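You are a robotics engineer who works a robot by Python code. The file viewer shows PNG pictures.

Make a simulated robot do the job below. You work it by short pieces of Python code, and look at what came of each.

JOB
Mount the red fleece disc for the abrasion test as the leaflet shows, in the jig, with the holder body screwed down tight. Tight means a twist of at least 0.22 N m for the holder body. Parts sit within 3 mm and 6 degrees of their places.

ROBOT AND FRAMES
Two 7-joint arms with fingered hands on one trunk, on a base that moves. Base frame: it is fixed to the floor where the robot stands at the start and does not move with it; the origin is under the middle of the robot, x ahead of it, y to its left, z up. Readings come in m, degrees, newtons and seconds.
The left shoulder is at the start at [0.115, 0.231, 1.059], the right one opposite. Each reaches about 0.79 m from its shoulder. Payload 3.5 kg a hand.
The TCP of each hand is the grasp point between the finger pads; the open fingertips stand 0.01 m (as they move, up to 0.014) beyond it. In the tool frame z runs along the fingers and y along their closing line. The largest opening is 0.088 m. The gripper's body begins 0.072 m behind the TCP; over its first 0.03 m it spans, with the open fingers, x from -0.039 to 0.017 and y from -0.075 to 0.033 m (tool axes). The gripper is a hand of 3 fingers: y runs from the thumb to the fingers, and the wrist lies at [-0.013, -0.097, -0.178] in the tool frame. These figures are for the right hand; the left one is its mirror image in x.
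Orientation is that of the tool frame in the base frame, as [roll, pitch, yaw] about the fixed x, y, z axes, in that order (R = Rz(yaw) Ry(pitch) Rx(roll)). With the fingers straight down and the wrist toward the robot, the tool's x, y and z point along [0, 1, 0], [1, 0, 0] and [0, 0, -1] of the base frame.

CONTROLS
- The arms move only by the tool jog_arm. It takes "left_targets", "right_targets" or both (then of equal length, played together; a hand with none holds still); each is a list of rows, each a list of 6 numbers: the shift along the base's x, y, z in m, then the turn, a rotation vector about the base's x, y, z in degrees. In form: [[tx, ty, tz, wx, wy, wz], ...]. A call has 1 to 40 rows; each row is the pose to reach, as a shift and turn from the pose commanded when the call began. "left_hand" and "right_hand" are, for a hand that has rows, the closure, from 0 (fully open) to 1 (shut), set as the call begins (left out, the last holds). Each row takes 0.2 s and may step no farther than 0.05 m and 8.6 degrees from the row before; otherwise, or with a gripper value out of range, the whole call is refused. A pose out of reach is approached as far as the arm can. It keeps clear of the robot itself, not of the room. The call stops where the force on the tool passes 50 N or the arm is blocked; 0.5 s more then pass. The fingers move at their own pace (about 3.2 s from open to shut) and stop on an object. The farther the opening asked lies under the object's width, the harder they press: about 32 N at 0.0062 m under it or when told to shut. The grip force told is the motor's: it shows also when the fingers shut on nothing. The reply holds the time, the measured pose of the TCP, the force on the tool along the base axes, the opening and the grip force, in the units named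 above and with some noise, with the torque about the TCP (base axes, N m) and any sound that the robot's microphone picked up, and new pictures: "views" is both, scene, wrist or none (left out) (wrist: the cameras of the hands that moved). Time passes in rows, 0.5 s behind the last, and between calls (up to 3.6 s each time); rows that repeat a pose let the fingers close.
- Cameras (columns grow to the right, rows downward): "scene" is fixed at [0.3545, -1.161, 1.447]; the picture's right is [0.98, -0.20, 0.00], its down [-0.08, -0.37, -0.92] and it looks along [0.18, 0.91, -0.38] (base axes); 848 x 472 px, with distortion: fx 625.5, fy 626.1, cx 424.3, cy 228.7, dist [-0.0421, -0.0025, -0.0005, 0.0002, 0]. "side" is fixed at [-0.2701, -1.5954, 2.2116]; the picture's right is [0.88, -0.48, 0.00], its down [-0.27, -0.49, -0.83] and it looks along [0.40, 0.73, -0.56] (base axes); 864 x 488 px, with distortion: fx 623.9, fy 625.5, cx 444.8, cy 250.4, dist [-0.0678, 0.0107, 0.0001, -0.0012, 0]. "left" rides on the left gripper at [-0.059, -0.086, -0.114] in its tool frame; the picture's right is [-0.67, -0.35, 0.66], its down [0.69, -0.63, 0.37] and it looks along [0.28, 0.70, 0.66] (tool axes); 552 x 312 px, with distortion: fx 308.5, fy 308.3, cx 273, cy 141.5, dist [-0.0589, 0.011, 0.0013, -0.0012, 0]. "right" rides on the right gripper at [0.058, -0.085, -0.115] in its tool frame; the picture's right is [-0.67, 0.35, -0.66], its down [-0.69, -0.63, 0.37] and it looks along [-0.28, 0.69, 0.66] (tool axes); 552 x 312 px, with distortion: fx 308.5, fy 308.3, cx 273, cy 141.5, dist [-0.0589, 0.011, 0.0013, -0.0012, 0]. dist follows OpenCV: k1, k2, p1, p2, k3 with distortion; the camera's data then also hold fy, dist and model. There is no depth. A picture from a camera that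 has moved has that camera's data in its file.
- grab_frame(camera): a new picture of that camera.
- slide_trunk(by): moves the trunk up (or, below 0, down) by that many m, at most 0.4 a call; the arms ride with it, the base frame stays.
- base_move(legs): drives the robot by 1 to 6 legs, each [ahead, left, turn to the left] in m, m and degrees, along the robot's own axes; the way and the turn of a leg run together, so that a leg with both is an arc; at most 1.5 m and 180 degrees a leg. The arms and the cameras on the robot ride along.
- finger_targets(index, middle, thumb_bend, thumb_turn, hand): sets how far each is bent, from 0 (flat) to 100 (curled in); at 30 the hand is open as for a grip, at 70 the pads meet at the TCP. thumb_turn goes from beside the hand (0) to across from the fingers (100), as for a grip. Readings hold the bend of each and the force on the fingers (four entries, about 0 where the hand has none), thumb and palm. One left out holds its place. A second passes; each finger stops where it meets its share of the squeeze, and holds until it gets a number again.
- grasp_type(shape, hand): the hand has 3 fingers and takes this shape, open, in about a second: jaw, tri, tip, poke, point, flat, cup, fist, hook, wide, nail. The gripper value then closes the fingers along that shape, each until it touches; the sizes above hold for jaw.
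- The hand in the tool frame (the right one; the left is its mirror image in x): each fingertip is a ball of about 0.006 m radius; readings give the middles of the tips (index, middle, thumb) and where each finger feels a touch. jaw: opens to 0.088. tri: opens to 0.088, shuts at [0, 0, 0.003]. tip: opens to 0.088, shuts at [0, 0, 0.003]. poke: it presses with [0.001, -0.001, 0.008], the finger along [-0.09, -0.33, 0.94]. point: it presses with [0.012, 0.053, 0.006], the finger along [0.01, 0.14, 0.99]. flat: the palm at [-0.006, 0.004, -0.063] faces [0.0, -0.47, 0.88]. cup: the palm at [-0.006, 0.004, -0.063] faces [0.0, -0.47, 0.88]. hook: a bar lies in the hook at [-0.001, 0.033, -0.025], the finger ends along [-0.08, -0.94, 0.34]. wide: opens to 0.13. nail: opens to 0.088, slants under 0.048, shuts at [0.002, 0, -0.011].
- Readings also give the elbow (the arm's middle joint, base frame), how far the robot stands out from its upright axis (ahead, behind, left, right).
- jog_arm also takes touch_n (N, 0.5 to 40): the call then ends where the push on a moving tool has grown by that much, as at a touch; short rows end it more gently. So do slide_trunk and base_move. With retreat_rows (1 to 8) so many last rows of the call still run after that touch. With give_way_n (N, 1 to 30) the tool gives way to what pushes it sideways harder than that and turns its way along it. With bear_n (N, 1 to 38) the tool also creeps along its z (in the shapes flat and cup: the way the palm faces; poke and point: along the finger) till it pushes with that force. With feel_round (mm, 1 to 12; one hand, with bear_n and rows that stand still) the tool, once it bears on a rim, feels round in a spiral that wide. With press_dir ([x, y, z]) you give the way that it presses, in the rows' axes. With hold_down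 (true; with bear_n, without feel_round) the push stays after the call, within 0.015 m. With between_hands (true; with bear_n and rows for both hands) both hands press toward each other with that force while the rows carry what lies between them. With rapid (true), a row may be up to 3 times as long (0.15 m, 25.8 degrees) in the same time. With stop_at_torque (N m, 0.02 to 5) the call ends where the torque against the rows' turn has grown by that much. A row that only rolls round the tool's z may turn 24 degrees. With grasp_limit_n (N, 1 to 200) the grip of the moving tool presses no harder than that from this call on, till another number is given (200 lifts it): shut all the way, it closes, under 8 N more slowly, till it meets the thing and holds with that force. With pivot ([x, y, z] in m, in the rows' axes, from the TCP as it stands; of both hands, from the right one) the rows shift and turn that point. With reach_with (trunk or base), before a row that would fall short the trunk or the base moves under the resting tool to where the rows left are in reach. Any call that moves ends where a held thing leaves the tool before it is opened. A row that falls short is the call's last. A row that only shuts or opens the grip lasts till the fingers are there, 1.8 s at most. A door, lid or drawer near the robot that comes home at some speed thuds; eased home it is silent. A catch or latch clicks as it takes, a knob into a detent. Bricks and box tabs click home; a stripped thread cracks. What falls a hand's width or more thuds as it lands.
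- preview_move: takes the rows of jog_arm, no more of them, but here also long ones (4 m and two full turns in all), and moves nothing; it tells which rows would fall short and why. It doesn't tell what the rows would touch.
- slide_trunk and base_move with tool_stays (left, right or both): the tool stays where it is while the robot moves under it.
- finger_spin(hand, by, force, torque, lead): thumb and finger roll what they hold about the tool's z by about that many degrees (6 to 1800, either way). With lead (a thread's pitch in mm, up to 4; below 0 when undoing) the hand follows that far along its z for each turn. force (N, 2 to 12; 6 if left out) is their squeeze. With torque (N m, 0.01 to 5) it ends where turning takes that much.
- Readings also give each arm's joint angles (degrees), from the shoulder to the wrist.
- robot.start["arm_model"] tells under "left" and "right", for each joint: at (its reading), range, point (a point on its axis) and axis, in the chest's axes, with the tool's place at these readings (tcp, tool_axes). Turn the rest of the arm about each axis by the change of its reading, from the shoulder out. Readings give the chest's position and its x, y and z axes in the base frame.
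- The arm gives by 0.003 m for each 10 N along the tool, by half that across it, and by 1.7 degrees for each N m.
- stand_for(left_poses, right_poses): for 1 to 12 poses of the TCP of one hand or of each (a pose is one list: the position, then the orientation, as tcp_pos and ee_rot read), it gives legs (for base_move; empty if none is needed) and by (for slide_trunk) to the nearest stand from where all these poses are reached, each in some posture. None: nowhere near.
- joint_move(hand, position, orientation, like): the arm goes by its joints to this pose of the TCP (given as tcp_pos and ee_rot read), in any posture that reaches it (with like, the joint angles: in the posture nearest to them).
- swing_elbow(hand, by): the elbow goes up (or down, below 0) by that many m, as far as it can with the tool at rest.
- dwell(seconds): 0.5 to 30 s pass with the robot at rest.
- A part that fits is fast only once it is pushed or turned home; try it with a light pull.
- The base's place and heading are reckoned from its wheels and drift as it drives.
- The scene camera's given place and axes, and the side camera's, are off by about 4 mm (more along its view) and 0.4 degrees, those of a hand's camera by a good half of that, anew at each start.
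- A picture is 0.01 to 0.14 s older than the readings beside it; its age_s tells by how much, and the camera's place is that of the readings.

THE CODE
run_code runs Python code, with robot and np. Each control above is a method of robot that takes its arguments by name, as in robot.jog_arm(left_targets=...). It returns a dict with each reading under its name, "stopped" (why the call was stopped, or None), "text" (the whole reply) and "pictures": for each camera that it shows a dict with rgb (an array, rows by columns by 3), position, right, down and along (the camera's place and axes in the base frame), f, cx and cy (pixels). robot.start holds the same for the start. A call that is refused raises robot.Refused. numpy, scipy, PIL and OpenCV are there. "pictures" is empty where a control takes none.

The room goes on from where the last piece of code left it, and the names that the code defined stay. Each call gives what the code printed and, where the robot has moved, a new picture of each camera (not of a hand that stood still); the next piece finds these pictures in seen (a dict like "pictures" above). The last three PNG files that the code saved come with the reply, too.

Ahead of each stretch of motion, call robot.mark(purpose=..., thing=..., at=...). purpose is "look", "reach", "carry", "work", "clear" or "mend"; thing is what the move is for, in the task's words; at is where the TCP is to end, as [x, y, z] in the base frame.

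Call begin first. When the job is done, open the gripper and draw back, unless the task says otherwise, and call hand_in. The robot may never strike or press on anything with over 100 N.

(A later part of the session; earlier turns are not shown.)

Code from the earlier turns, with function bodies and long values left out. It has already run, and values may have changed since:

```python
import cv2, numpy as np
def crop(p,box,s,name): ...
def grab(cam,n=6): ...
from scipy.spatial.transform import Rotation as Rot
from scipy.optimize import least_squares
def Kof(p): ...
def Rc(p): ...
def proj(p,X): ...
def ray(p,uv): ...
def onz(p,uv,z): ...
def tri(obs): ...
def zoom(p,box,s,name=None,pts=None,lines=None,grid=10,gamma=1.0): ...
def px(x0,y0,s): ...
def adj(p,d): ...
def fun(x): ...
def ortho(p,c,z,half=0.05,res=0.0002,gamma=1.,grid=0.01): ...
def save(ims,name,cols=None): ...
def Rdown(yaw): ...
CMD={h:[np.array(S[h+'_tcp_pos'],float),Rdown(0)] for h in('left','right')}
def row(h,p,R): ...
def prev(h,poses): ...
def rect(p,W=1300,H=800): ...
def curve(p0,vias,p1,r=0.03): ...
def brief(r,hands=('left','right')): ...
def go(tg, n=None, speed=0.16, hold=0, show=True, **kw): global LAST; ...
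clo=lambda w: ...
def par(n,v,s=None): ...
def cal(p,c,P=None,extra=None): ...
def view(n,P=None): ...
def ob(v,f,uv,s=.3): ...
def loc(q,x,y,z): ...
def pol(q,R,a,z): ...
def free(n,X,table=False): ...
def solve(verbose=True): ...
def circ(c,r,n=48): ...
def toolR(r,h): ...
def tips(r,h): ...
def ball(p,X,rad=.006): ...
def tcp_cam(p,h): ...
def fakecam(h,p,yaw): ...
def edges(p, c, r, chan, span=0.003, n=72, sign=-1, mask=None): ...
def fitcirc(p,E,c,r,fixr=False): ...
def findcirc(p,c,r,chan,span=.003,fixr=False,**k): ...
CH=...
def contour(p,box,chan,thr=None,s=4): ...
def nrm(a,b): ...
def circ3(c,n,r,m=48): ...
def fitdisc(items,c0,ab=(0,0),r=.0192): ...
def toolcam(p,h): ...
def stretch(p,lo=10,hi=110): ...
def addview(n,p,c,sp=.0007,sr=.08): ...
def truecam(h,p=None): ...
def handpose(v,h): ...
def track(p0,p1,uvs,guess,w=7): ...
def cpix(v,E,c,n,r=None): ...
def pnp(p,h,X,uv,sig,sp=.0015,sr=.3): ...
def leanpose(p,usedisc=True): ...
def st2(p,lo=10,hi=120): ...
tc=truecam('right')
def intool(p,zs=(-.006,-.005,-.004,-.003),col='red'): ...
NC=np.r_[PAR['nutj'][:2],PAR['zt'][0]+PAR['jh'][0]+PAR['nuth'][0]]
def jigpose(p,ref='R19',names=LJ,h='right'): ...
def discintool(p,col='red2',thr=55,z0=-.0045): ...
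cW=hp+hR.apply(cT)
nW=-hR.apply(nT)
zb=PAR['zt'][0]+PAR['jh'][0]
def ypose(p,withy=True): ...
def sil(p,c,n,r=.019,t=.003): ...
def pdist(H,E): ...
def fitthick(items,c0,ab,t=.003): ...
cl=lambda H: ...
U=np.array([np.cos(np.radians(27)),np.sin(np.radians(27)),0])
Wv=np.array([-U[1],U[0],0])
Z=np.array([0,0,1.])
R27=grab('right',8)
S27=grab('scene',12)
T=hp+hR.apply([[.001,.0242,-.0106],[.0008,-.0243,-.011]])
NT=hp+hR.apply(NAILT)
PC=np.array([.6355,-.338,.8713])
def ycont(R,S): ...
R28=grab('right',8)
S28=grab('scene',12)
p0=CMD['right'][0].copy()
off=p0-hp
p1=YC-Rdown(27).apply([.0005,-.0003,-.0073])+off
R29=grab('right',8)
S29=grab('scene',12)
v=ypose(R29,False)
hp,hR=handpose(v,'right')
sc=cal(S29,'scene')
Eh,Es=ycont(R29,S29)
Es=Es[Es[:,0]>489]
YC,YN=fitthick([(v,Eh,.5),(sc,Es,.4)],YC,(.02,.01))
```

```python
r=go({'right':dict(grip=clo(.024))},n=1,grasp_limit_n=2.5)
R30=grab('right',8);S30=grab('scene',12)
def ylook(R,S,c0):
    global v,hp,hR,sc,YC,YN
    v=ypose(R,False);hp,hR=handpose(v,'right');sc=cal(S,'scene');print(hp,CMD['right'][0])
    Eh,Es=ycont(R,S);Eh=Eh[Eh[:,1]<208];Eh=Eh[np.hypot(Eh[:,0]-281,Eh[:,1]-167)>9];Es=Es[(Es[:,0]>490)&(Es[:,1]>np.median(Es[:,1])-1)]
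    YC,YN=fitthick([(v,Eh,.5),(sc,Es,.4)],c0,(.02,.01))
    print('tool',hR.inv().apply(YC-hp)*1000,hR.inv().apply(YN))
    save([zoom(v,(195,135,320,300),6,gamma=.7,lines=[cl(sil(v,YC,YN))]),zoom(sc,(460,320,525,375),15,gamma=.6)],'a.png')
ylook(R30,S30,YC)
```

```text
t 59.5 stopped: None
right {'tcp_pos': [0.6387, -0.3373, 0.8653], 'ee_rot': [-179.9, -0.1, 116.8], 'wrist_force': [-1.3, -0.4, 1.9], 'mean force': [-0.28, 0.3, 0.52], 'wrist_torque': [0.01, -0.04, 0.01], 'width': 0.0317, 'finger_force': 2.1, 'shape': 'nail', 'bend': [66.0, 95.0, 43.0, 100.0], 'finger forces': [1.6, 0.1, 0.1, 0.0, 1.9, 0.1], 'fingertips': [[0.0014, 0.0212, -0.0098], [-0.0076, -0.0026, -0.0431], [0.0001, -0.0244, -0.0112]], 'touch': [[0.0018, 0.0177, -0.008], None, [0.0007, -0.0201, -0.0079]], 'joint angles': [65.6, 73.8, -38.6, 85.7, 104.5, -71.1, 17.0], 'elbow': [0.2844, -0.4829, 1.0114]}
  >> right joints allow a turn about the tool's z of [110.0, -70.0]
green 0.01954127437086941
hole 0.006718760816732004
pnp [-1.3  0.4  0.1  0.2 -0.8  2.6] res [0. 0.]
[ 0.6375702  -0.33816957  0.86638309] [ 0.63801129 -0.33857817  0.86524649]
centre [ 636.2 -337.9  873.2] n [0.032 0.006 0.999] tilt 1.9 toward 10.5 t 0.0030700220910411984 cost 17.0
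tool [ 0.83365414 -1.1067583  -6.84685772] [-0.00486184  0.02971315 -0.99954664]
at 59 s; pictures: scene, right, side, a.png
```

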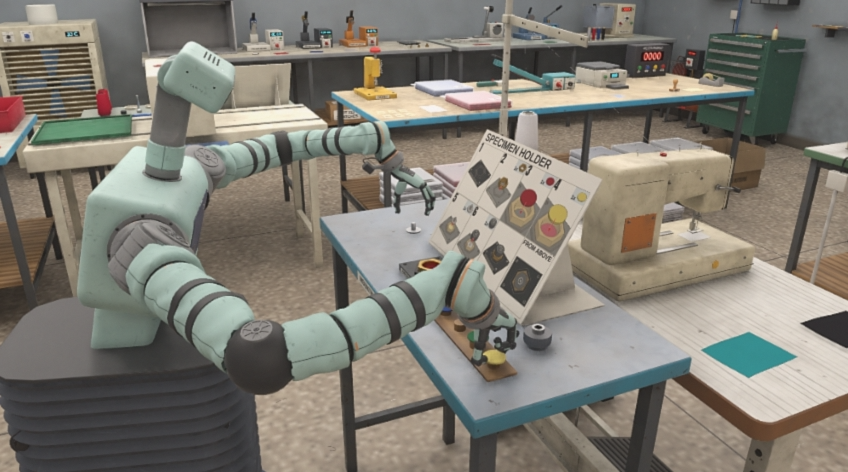

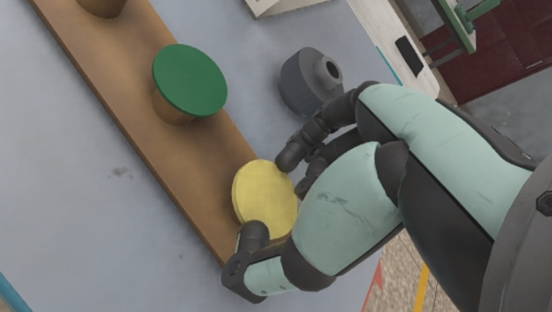

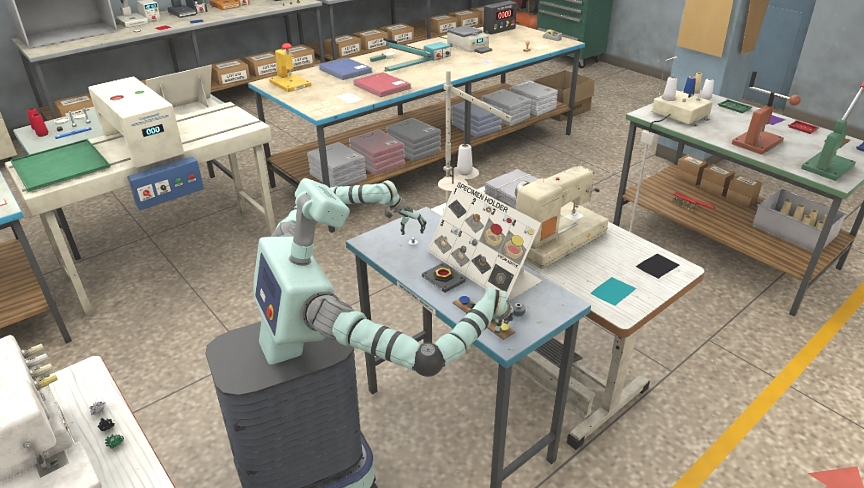

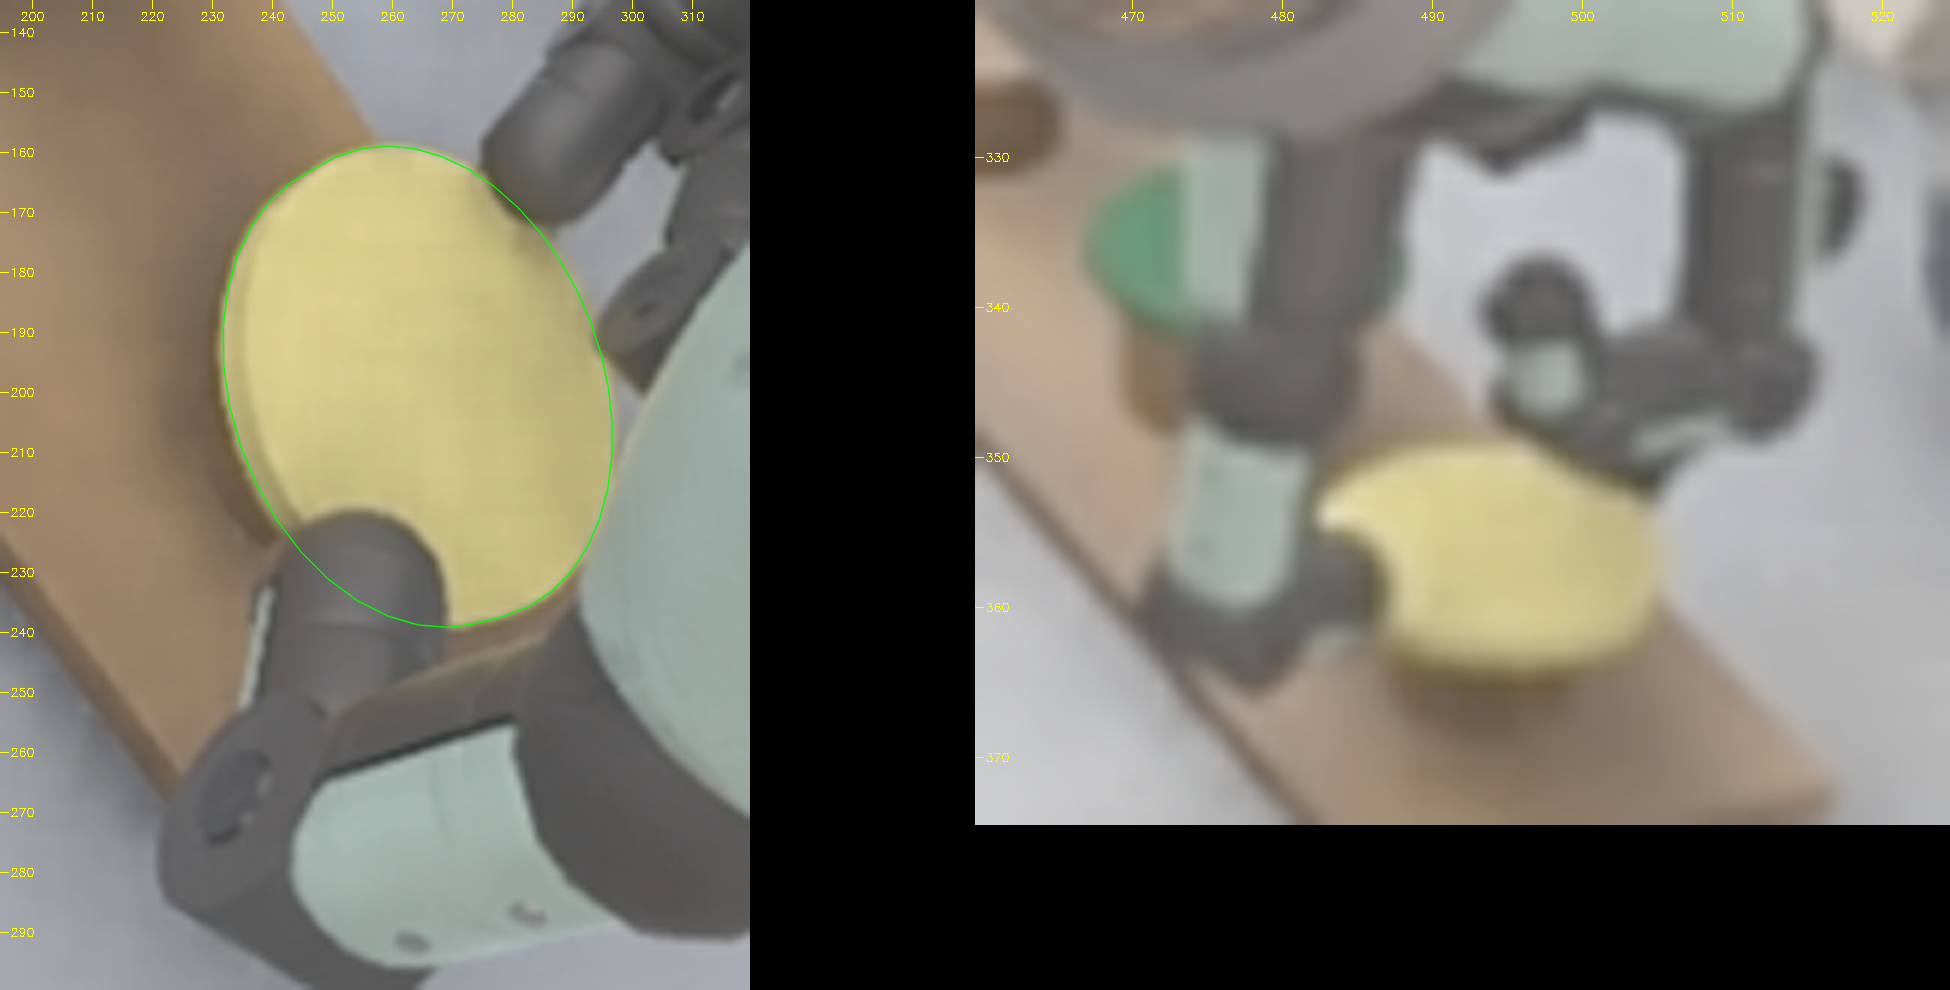

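```python
robot.mark(purpose='carry',thing='yellow foam disc',at=[0.605,0.005,0.877])
r=go({'right':dict(p=CMD['right'][0]+Z*.005)},n=3)
R31=grab('right',8);S31=grab('scene',12);ylook(R31,S31,YC+Z*.004)
```

```text
t 60.3 stopped: None
right {'tcp_pos': [0.639, -0.3374, 0.8692], 'ee_rot': [-179.9, -0.1, 116.8], 'wrist_force': [1.2, 0.1, -0.4], 'wrist_torque': [-0.06, 0.03, 0.0], 'width': 0.0309, 'finger_force': 2.4, 'shape': 'nail', 'bend': [66.0, 96.0, 44.0, 100.0], 'finger forces': [3.2, 0.0, 0.0, 0.0, 3.2, 0.0], 'fingertips': [[0.0014, 0.0212, -0.0098], [-0.0069, -0.0024, -0.0436], [0.0013, -0.0241, -0.0109]], 'touch': [[-0.0012, 0.0181, -0.005], None, [-0.002, -0.0195, -0.0052]], 'joint angles': [66.0, 73.9, -38.6, 85.7, 104.8, -71.6, 17.2], 'elbow': [0.2828, -0.4858, 1.0133]}
  >> right joints allow a turn about the tool's z of [110.0, -70.0]
green 0.019435168539980955
hole 0.006675559741957108
pnp [-0.9  0.3  0.4  0.6 -0.9  0.3] res [0. 0.]
[ 0.63786138 -0.33795377  0.869803  ] [ 0.63801129 -0.33857817  0.87024649]
centre [ 636.5 -337.8  875.4] n [0.054 0.052 0.997] tilt 4.3 toward 43.8 t 0.004070223054734218 cost 19.3
tool [ 0.73500239 -1.14237825 -5.59251504] [ 0.02534649  0.07060287 -0.99718243]
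at 60 s; pictures: scene, right, side, a.png
```

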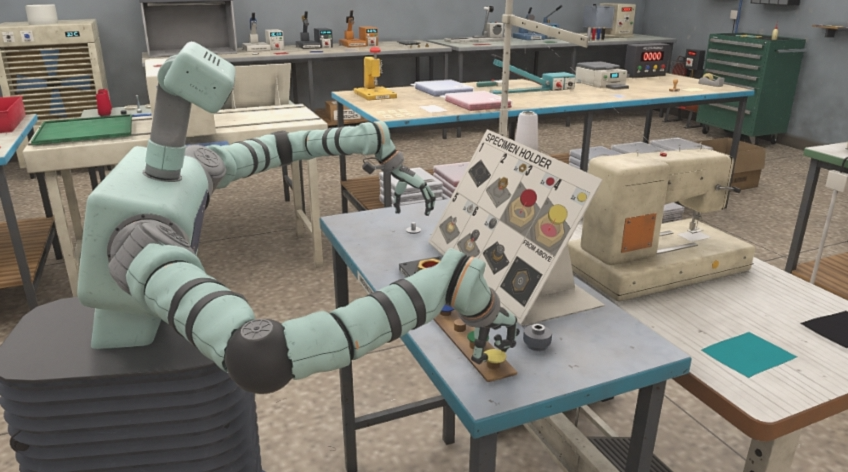

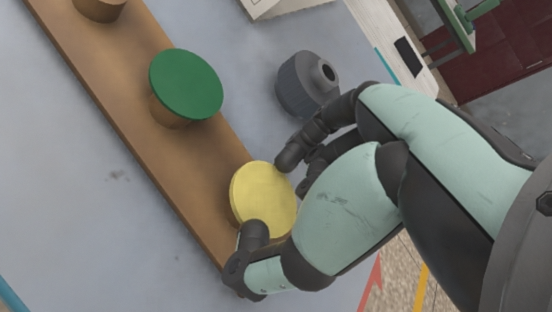

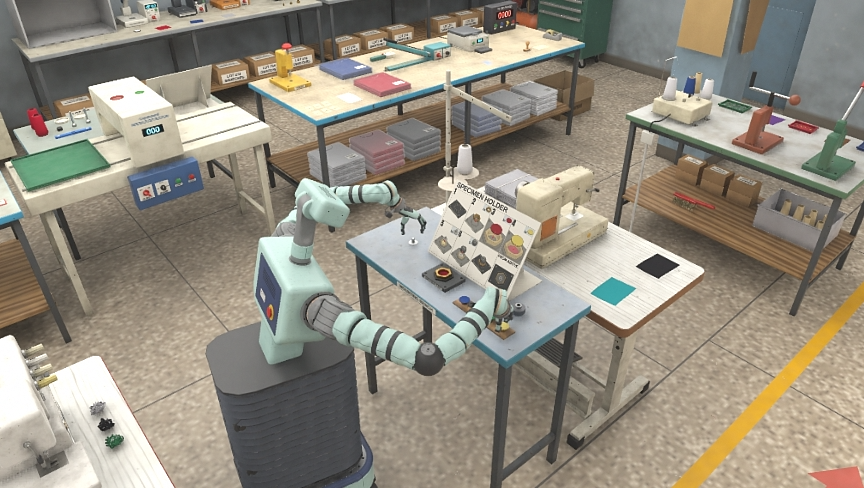

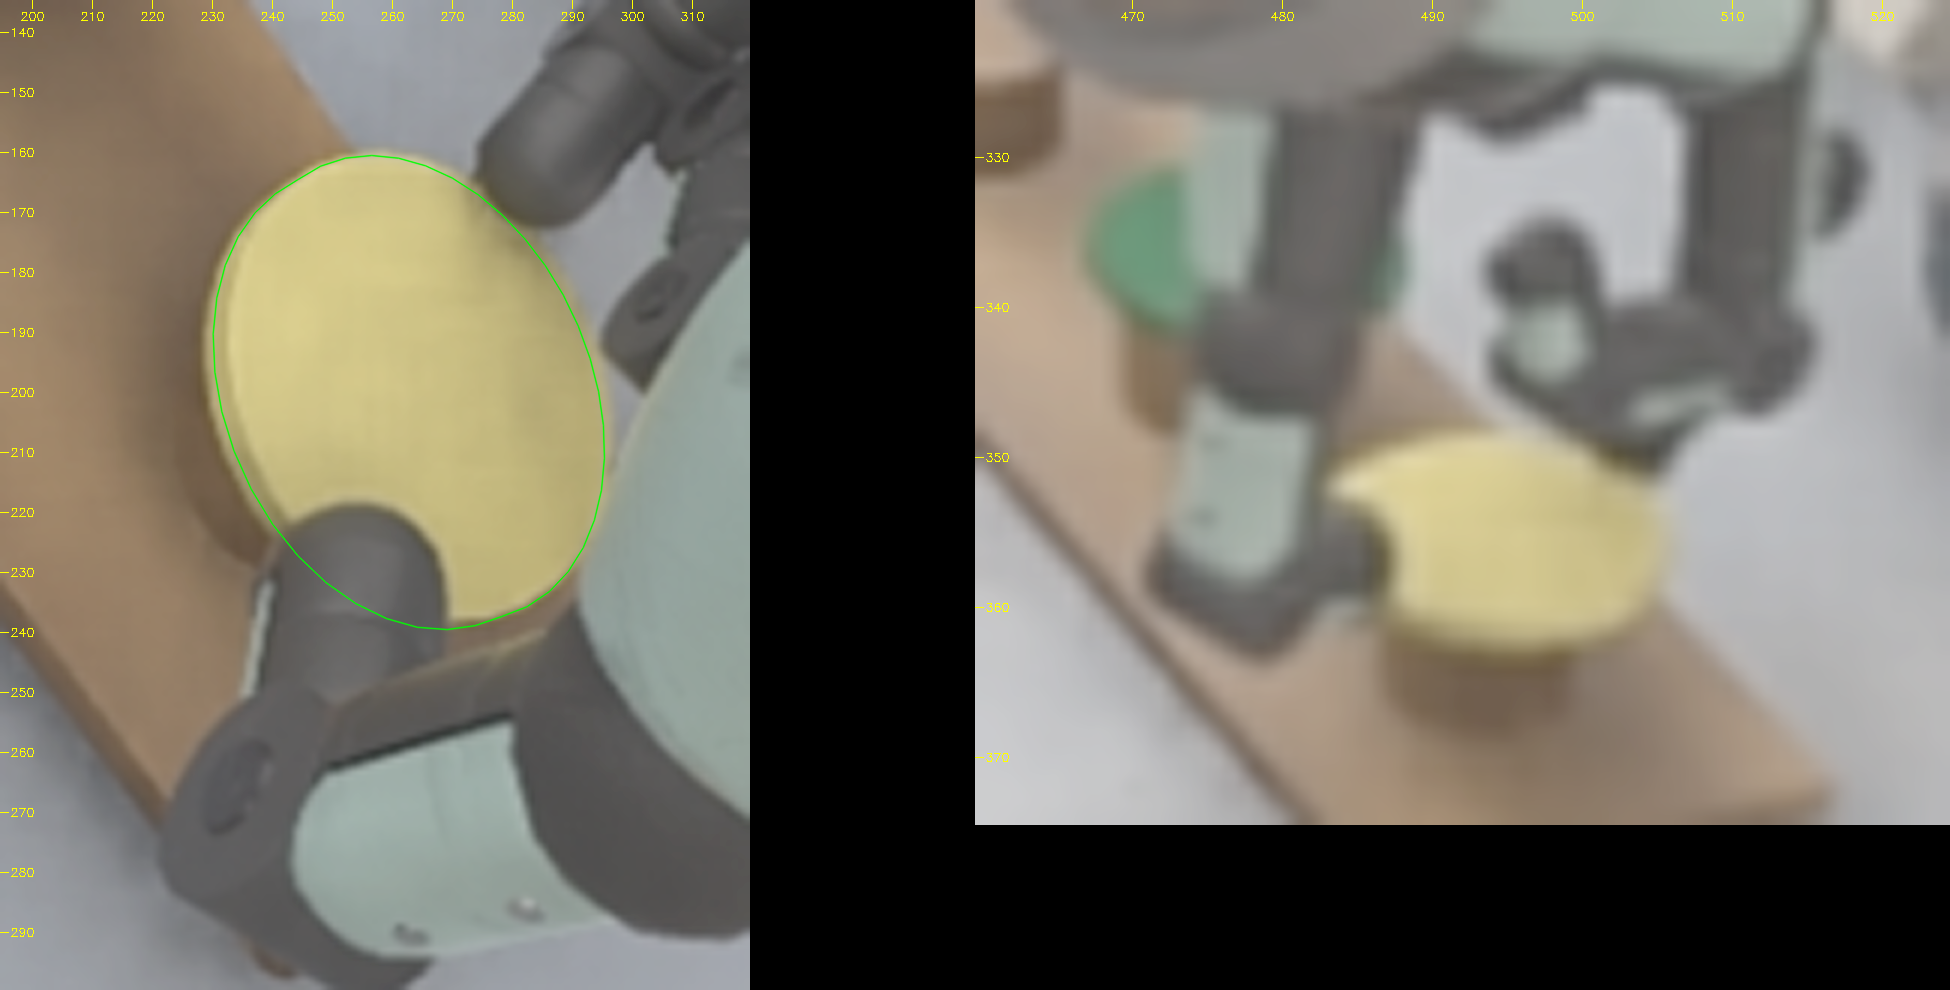

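```python
p0=CMD['right'][0].copy();p1=NC+[0,0,.007]-Rdown(27).apply([.0015,-.001,-.0055])-[.0006,.0009,-.0008]
r=go({'right':dict(p=p1,via=[p0+[0,0,.035],p1+[0,0,.025]])},speed=.14)
R32=grab('right',8);S32=grab('scene',12);print(CMD['right'][0])
LJ=['NL','FL','ob2','ob3','N1','N2','N3']
def nutlook(R,S):
    global v,hp,hR,sc,cW,nW
    v=jigpose(R,names=LJ);hp,hR=handpose(v,'right');sc=cal(S,'scene');print(hp,hR.as_euler('xyz',degrees=True))
nutlook(R32,S32)
cW=hp+hR.apply([.0007,-.0011,-.0056])
save([zoom(v,(190,130,310,260),7,gamma=.9,lines=[cl(sil(v,cW,Z)),proj(v,circ(NC,.0212))]),zoom(sc,(410,245,455,285),18,gamma=.9,lines=[cl(sil(sc,cW,Z))])],'a.png')
save([zoom(v,(190,130,310,260),7,gamma=1.2),zoom(R31,(190,130,310,260),7,gamma=1.2)],'b.png')
```

```text
t 64.1 stopped: None
right {'tcp_pos': [0.6053, 0.0054, 0.8831], 'ee_rot': [-179.9, 0.0, 116.8], 'wrist_force': [0.0, -0.8, 0.4], 'wrist_torque': [-0.04, 0.01, 0.01], 'width': 0.0309, 'finger_force': 2.3, 'shape': 'nail', 'bend': [66.0, 96.0, 45.0, 100.0], 'finger forces': [3.8, 0.0, 0.0, 0.0, 3.8, 0.0], 'fingertips': [[0.0014, 0.0212, -0.0098], [-0.0069, -0.0024, -0.0436], [0.0006, -0.0222, -0.0102]], 'touch': [[-0.0029, 0.0191, -0.0049], None, [-0.0021, -0.019, -0.0052]], 'joint angles': [91.6, 38.5, -58.8, 93.3, 82.6, -88.2, 72.4], 'elbow': [0.4045, -0.311, 1.0141]}
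  >> right joints allow a turn about the tool's z of [100.0, -100.0]
[0.60525287 0.00383969 0.88291114]
pnp [ 0.5  0.2 -1.  -1.4 -0.4 -1.2] res [0.5 0.3 1.1 0.2 0.2 0.4 0.1]
pnp [ 0.6  0.2 -1.1 -2.  -0.3 -1.3] res [0.5 0.4 1.  0.3 0.2 0.5 0.1]
[0.60578741 0.00434756 0.88198744] [-1.79818141e+02 -1.13963325e-01  1.16643156e+02]
at 64 s; pictures: scene, right, side, a.png, b.png
```

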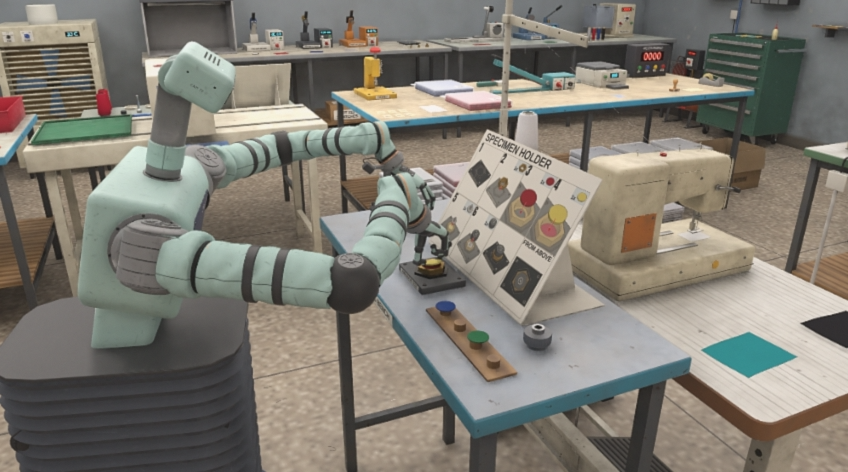

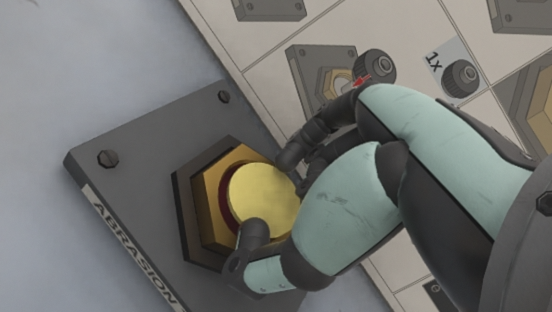

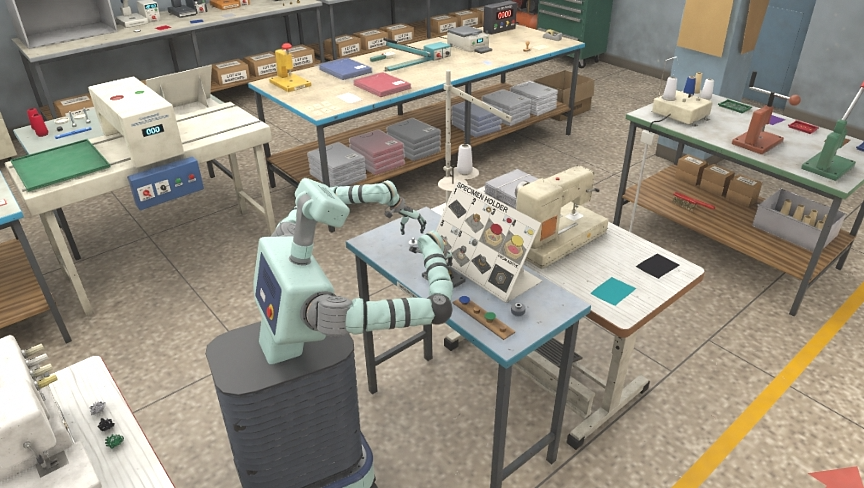

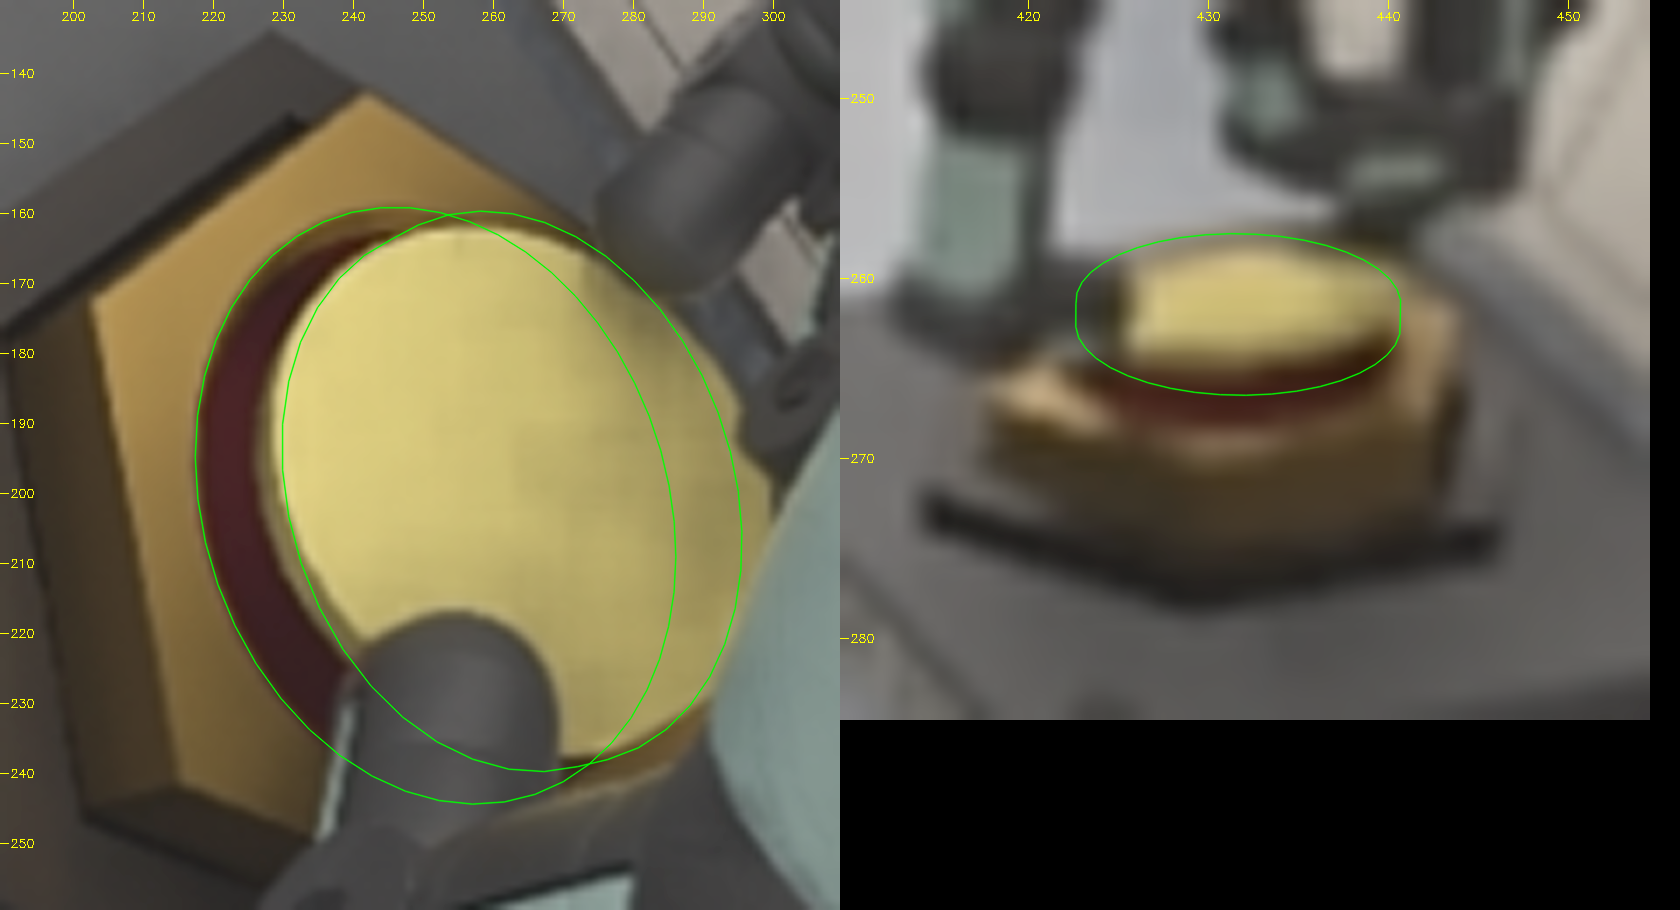

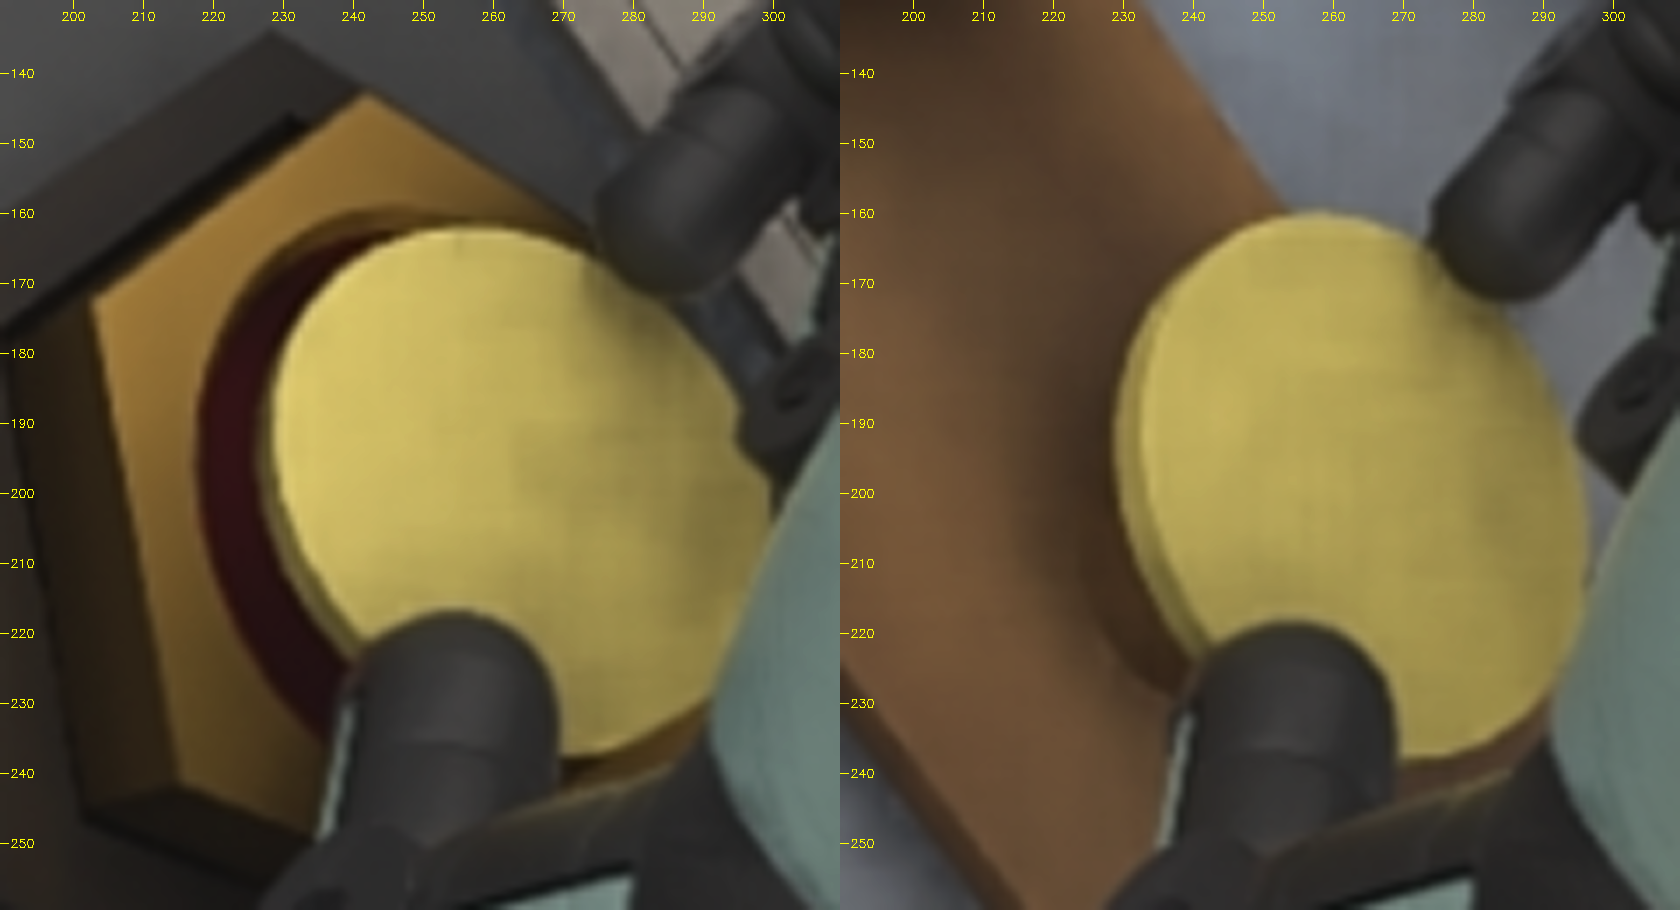

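```python
q=px(190,130,7)
def fittop(pts,z0=-.0068):
    d=ray(tc,np.array(pts));o=tc['position']
    def f(x):
        n=nrm(x[3],x[4]);X=o+d*(((x[:3]-o)@n)/(d@n))[:,None]
        return np.r_[(np.linalg.norm(X-x[:3],axis=1)-x[5])/.0002,(x[2]-z0)/.0003,x[4]/.02]
    s=least_squares(f,[.002,0,z0,0,0,.019],x_scale=[.001]*3+[.05,.05,.001],loss='soft_l1');print('top in tool',(s.x*1000).round(1),round(s.cost,1))
    n=nrm(*s.x[3:5]);return s.x[:3]+n*.0015,n
cT,nT=fittop([q(*a) for a in[(272,430),(278,360),(300,305),(340,262),(400,234),(460,226),(520,233),(570,251),(690,315),(725,370),(284,510),(310,572),(350,628),(580,757),(640,742),(700,703)]])
cW=hp+hR.apply(cT);nW=-hR.apply(nT);print(cT,cW,nW,np.degrees(np.arccos(nW[2])),'offset',(cW-NC)*1000)
save([zoom(v,(190,130,310,260),7,gamma=.9,lines=[cl(sil(v,cW,nW))]),zoom(sc,(410,245,455,285),18,gamma=.9,lines=[cl(sil(sc,cW,nW)),proj(sc,circ(NC,.0212))])],'a.png')
```

```text
top in tool [   0.9   -0.6   -6.8 -291.4  -39.3   19.4] 14.0
[ 0.00052567 -0.00062301 -0.00537554] [0.60501487 0.00453612 0.88736596] [-0.08809861  0.26646627  0.95980955] 16.299131551085175 offset [ 0.73399758 -1.08609445  6.75482892]
at 64 s; pictures: a.png
```

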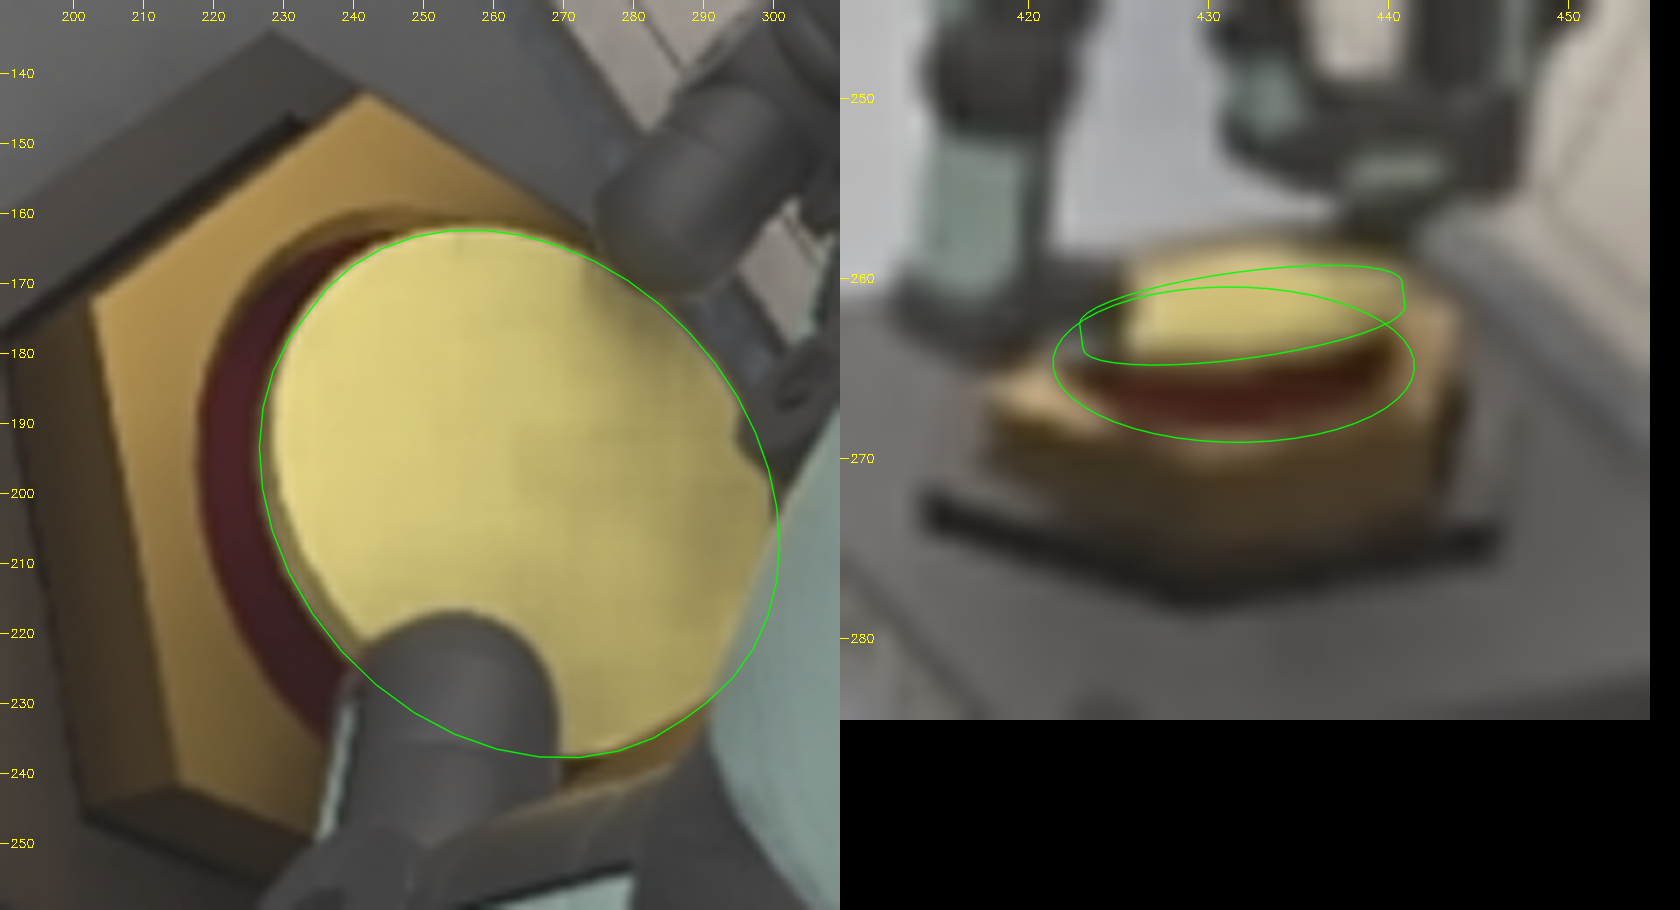

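```python
ax=np.cross(nW,Z);ax/=np.linalg.norm(ax);ax=(ax+hR.apply([0,1,0]))/2;ax/=np.linalg.norm(ax);print(ax)
dR=Rot.from_rotvec(15.5*ax,degrees=True);arm=cW-hp
p1=CMD['right'][0]+[-.0007,.0011,-.0038]+arm-dR.apply(arm)
r=go({'right':dict(p=p1,R=dR*CMD['right'][1])},n=3)
R33=grab('right',8);S33=grab('scene',12);nutlook(R33,S33)
cW=hp+hR.apply(cT);nW=-hR.apply(nT);print(cW,nW,'offset',(cW-NC)*1000)
save([zoom(v,(190,130,310,260),7,gamma=.9,lines=[cl(sil(v,cW,nW))]),zoom(sc,(410,245,455,285),18,gamma=.9)],'a.png')
```

```text
[ 0.9240842   0.38218564 -0.00159124]
t 65.1 stopped: None
right {'tcp_pos': [0.6044, 0.008, 0.8795], 'ee_rot': [178.7, -15.7, 117.0], 'wrist_force': [0.2, 0.7, 0.5], 'wrist_torque': [-0.01, 0.01, 0.03], 'width': 0.0309, 'finger_force': 2.7, 'shape': 'nail', 'bend': [66.0, 96.0, 45.0, 100.0], 'finger forces': [3.7, 0.0, 0.1, 0.1, 3.7, 0.0], 'fingertips': [[0.0014, 0.0212, -0.0098], [-0.0069, -0.0024, -0.0436], [0.0006, -0.0222, -0.0102]], 'touch': [[-0.0026, 0.0183, -0.0049], None, [-0.0021, -0.019, -0.0049]], 'joint angles': [84.3, 41.0, -52.3, 93.0, 85.4, -76.4, 66.6], 'elbow': [0.3942, -0.3352, 0.987]}
  >> right joints allow a turn about the tool's z of [110.0, -100.0]
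pnp [ 0.   0.  -0.6 -1.2  2.1  1.9] res [0.5 0.1 0.4 0.2 0.4 0.2 0.2]
pnp [-0.   0.  -0.6 -0.5  2.4  1.3] res [0.4 0.1 0.4 0.2 0.2 0.1 0.1]
[0.60457759 0.00659904 0.87797209] [178.95778459 -15.84392754 116.8980594 ]
[0.60436855 0.00541812 0.88327517] [0.01493773 0.01530722 0.99977125] offset [ 0.08767231 -0.20408878  2.66403053]
at 65 s; pictures: scene, right, side, a.png
```

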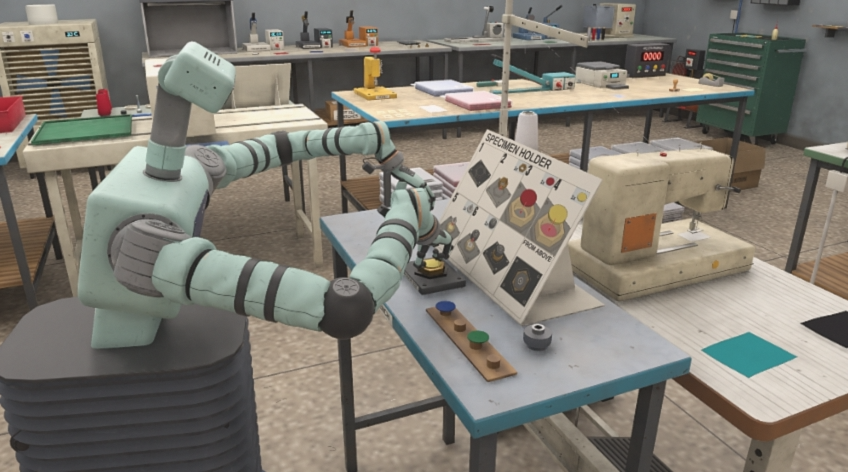

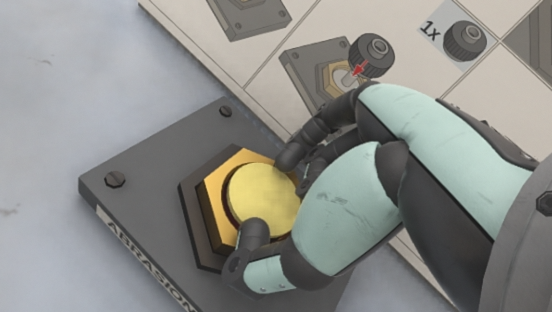

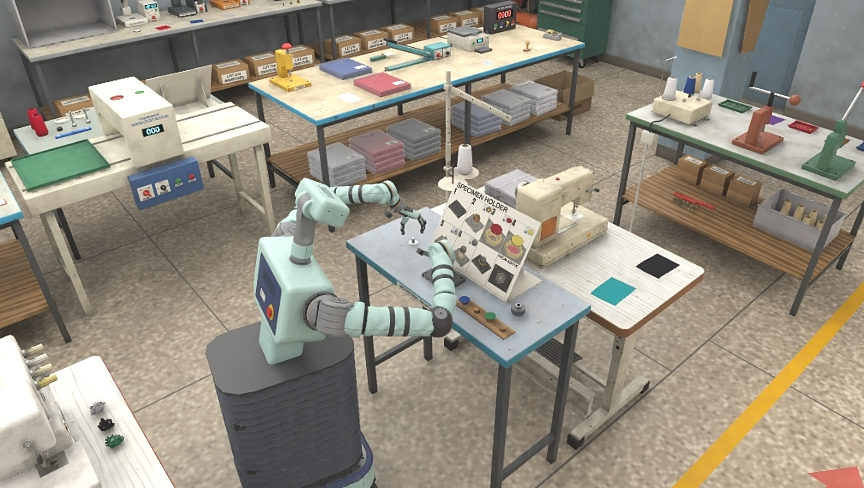

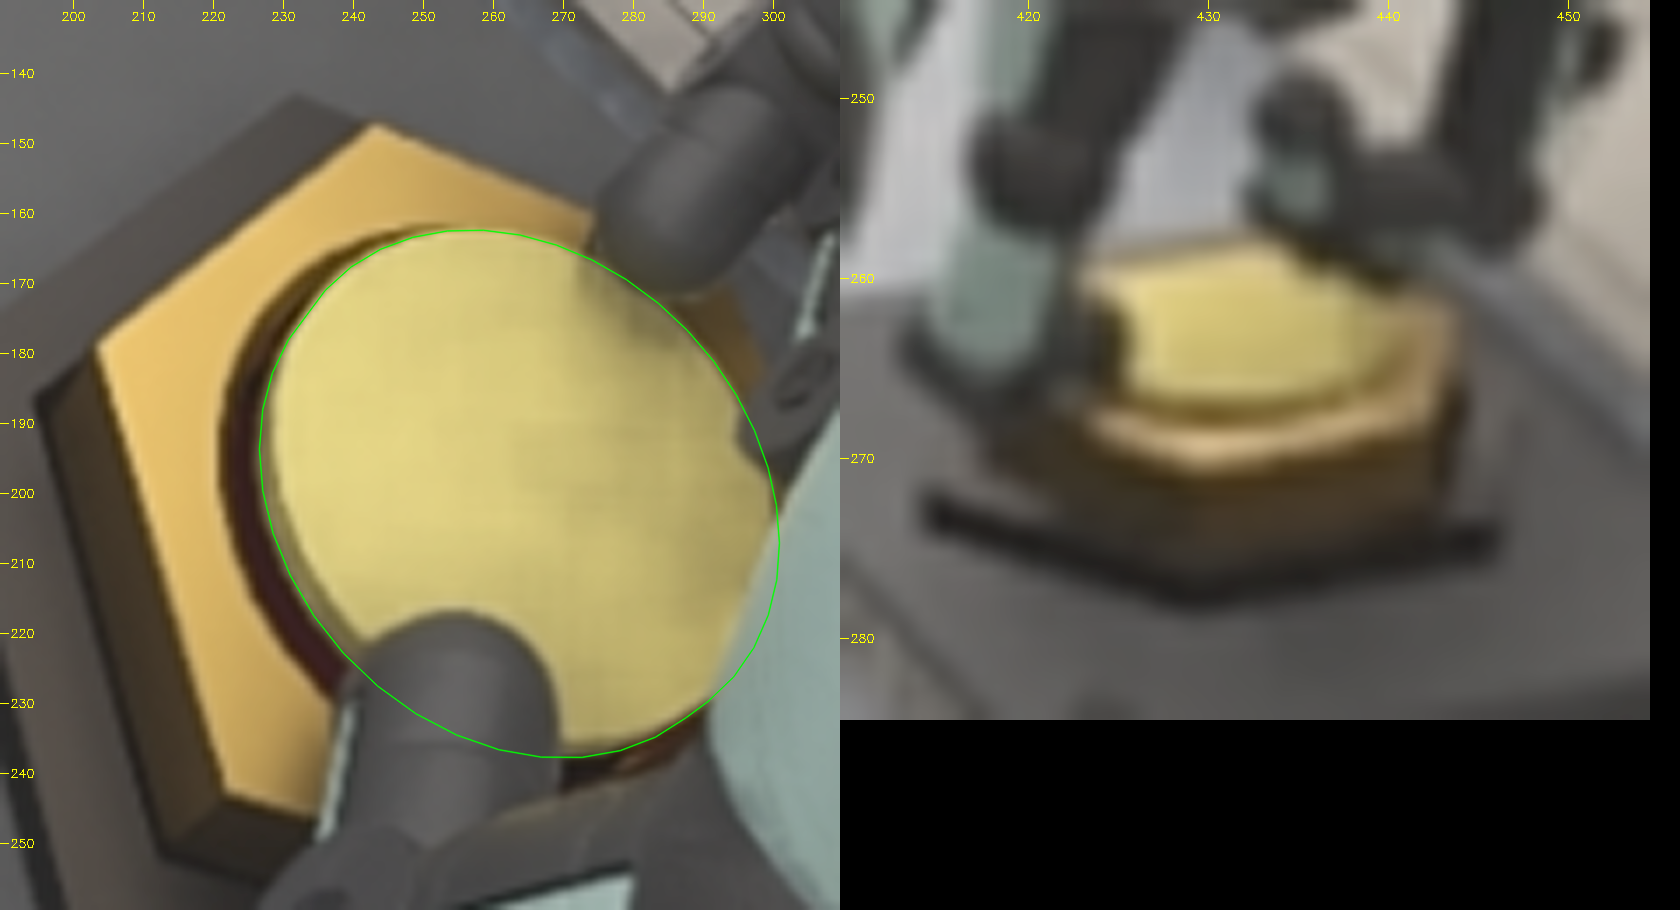

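```python
robot.mark(purpose='clear',thing='yellow foam disc',at=[float(v) for v in CMD['right'][0]])
r=go({'right':dict(grip=clo(.040))},n=1)
R34=grab('right',8);S34=grab('scene',12);nutlook(R34,S34)
save([zoom(v,(190,130,310,260),7,gamma=.8,lines=[proj(v,circ(np.r_[NC[:2],zb+.008],.019))]),zoom(sc,(410,245,455,285),18,gamma=.8,lines=[proj(sc,circ(np.r_[NC[:2],zb+.008],.019))]),zoom(v,(190,130,310,260),7,gamma=.8),zoom(sc,(410,245,455,285),18,gamma=.8)],'a.png',2)
```

```text
t 66.0 stopped: None
right {'tcp_pos': [0.6045, 0.0081, 0.8794], 'ee_rot': [178.7, -15.7, 116.9], 'wrist_force': [-0.5, 0.6, -0.1], 'mean force': [0.21, -0.07, 0.15], 'wrist_torque': [0.01, 0.0, 0.03], 'width': 0.039, 'finger_force': 0.0, 'shape': 'nail', 'bend': [59.0, 94.0, 39.0, 100.0], 'finger forces': [0.0, 0.0, 0.0, 0.1, 0.1, 0.0], 'fingertips': [[0.0012, 0.0253, -0.0105], [-0.0071, -0.0032, -0.0405], [0.0014, -0.0278, -0.0107]], 'joint angles': [84.3, 40.9, -52.3, 93.0, 85.3, -76.4, 66.6], 'elbow': [0.3942, -0.3352, 0.987]}
  >> right joints allow a turn about the tool's z of [110.0, -100.0]
pnp [-0.2 -0.2 -0.6 -0.   1.6  1.9] res [0.2 0.1 0.4 0.3 0.3 0.2 0.3]
pnp [-0.2 -0.2 -0.4 -0.5  2.2  2.3] res [0.4 0.  0.4 0.3 0.3 0.1 0.2]
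[0.60448307 0.00664306 0.87820074] [178.92354759 -15.77972856 116.96085023]
at 66 s; pictures: scene, right, side, a.png
```

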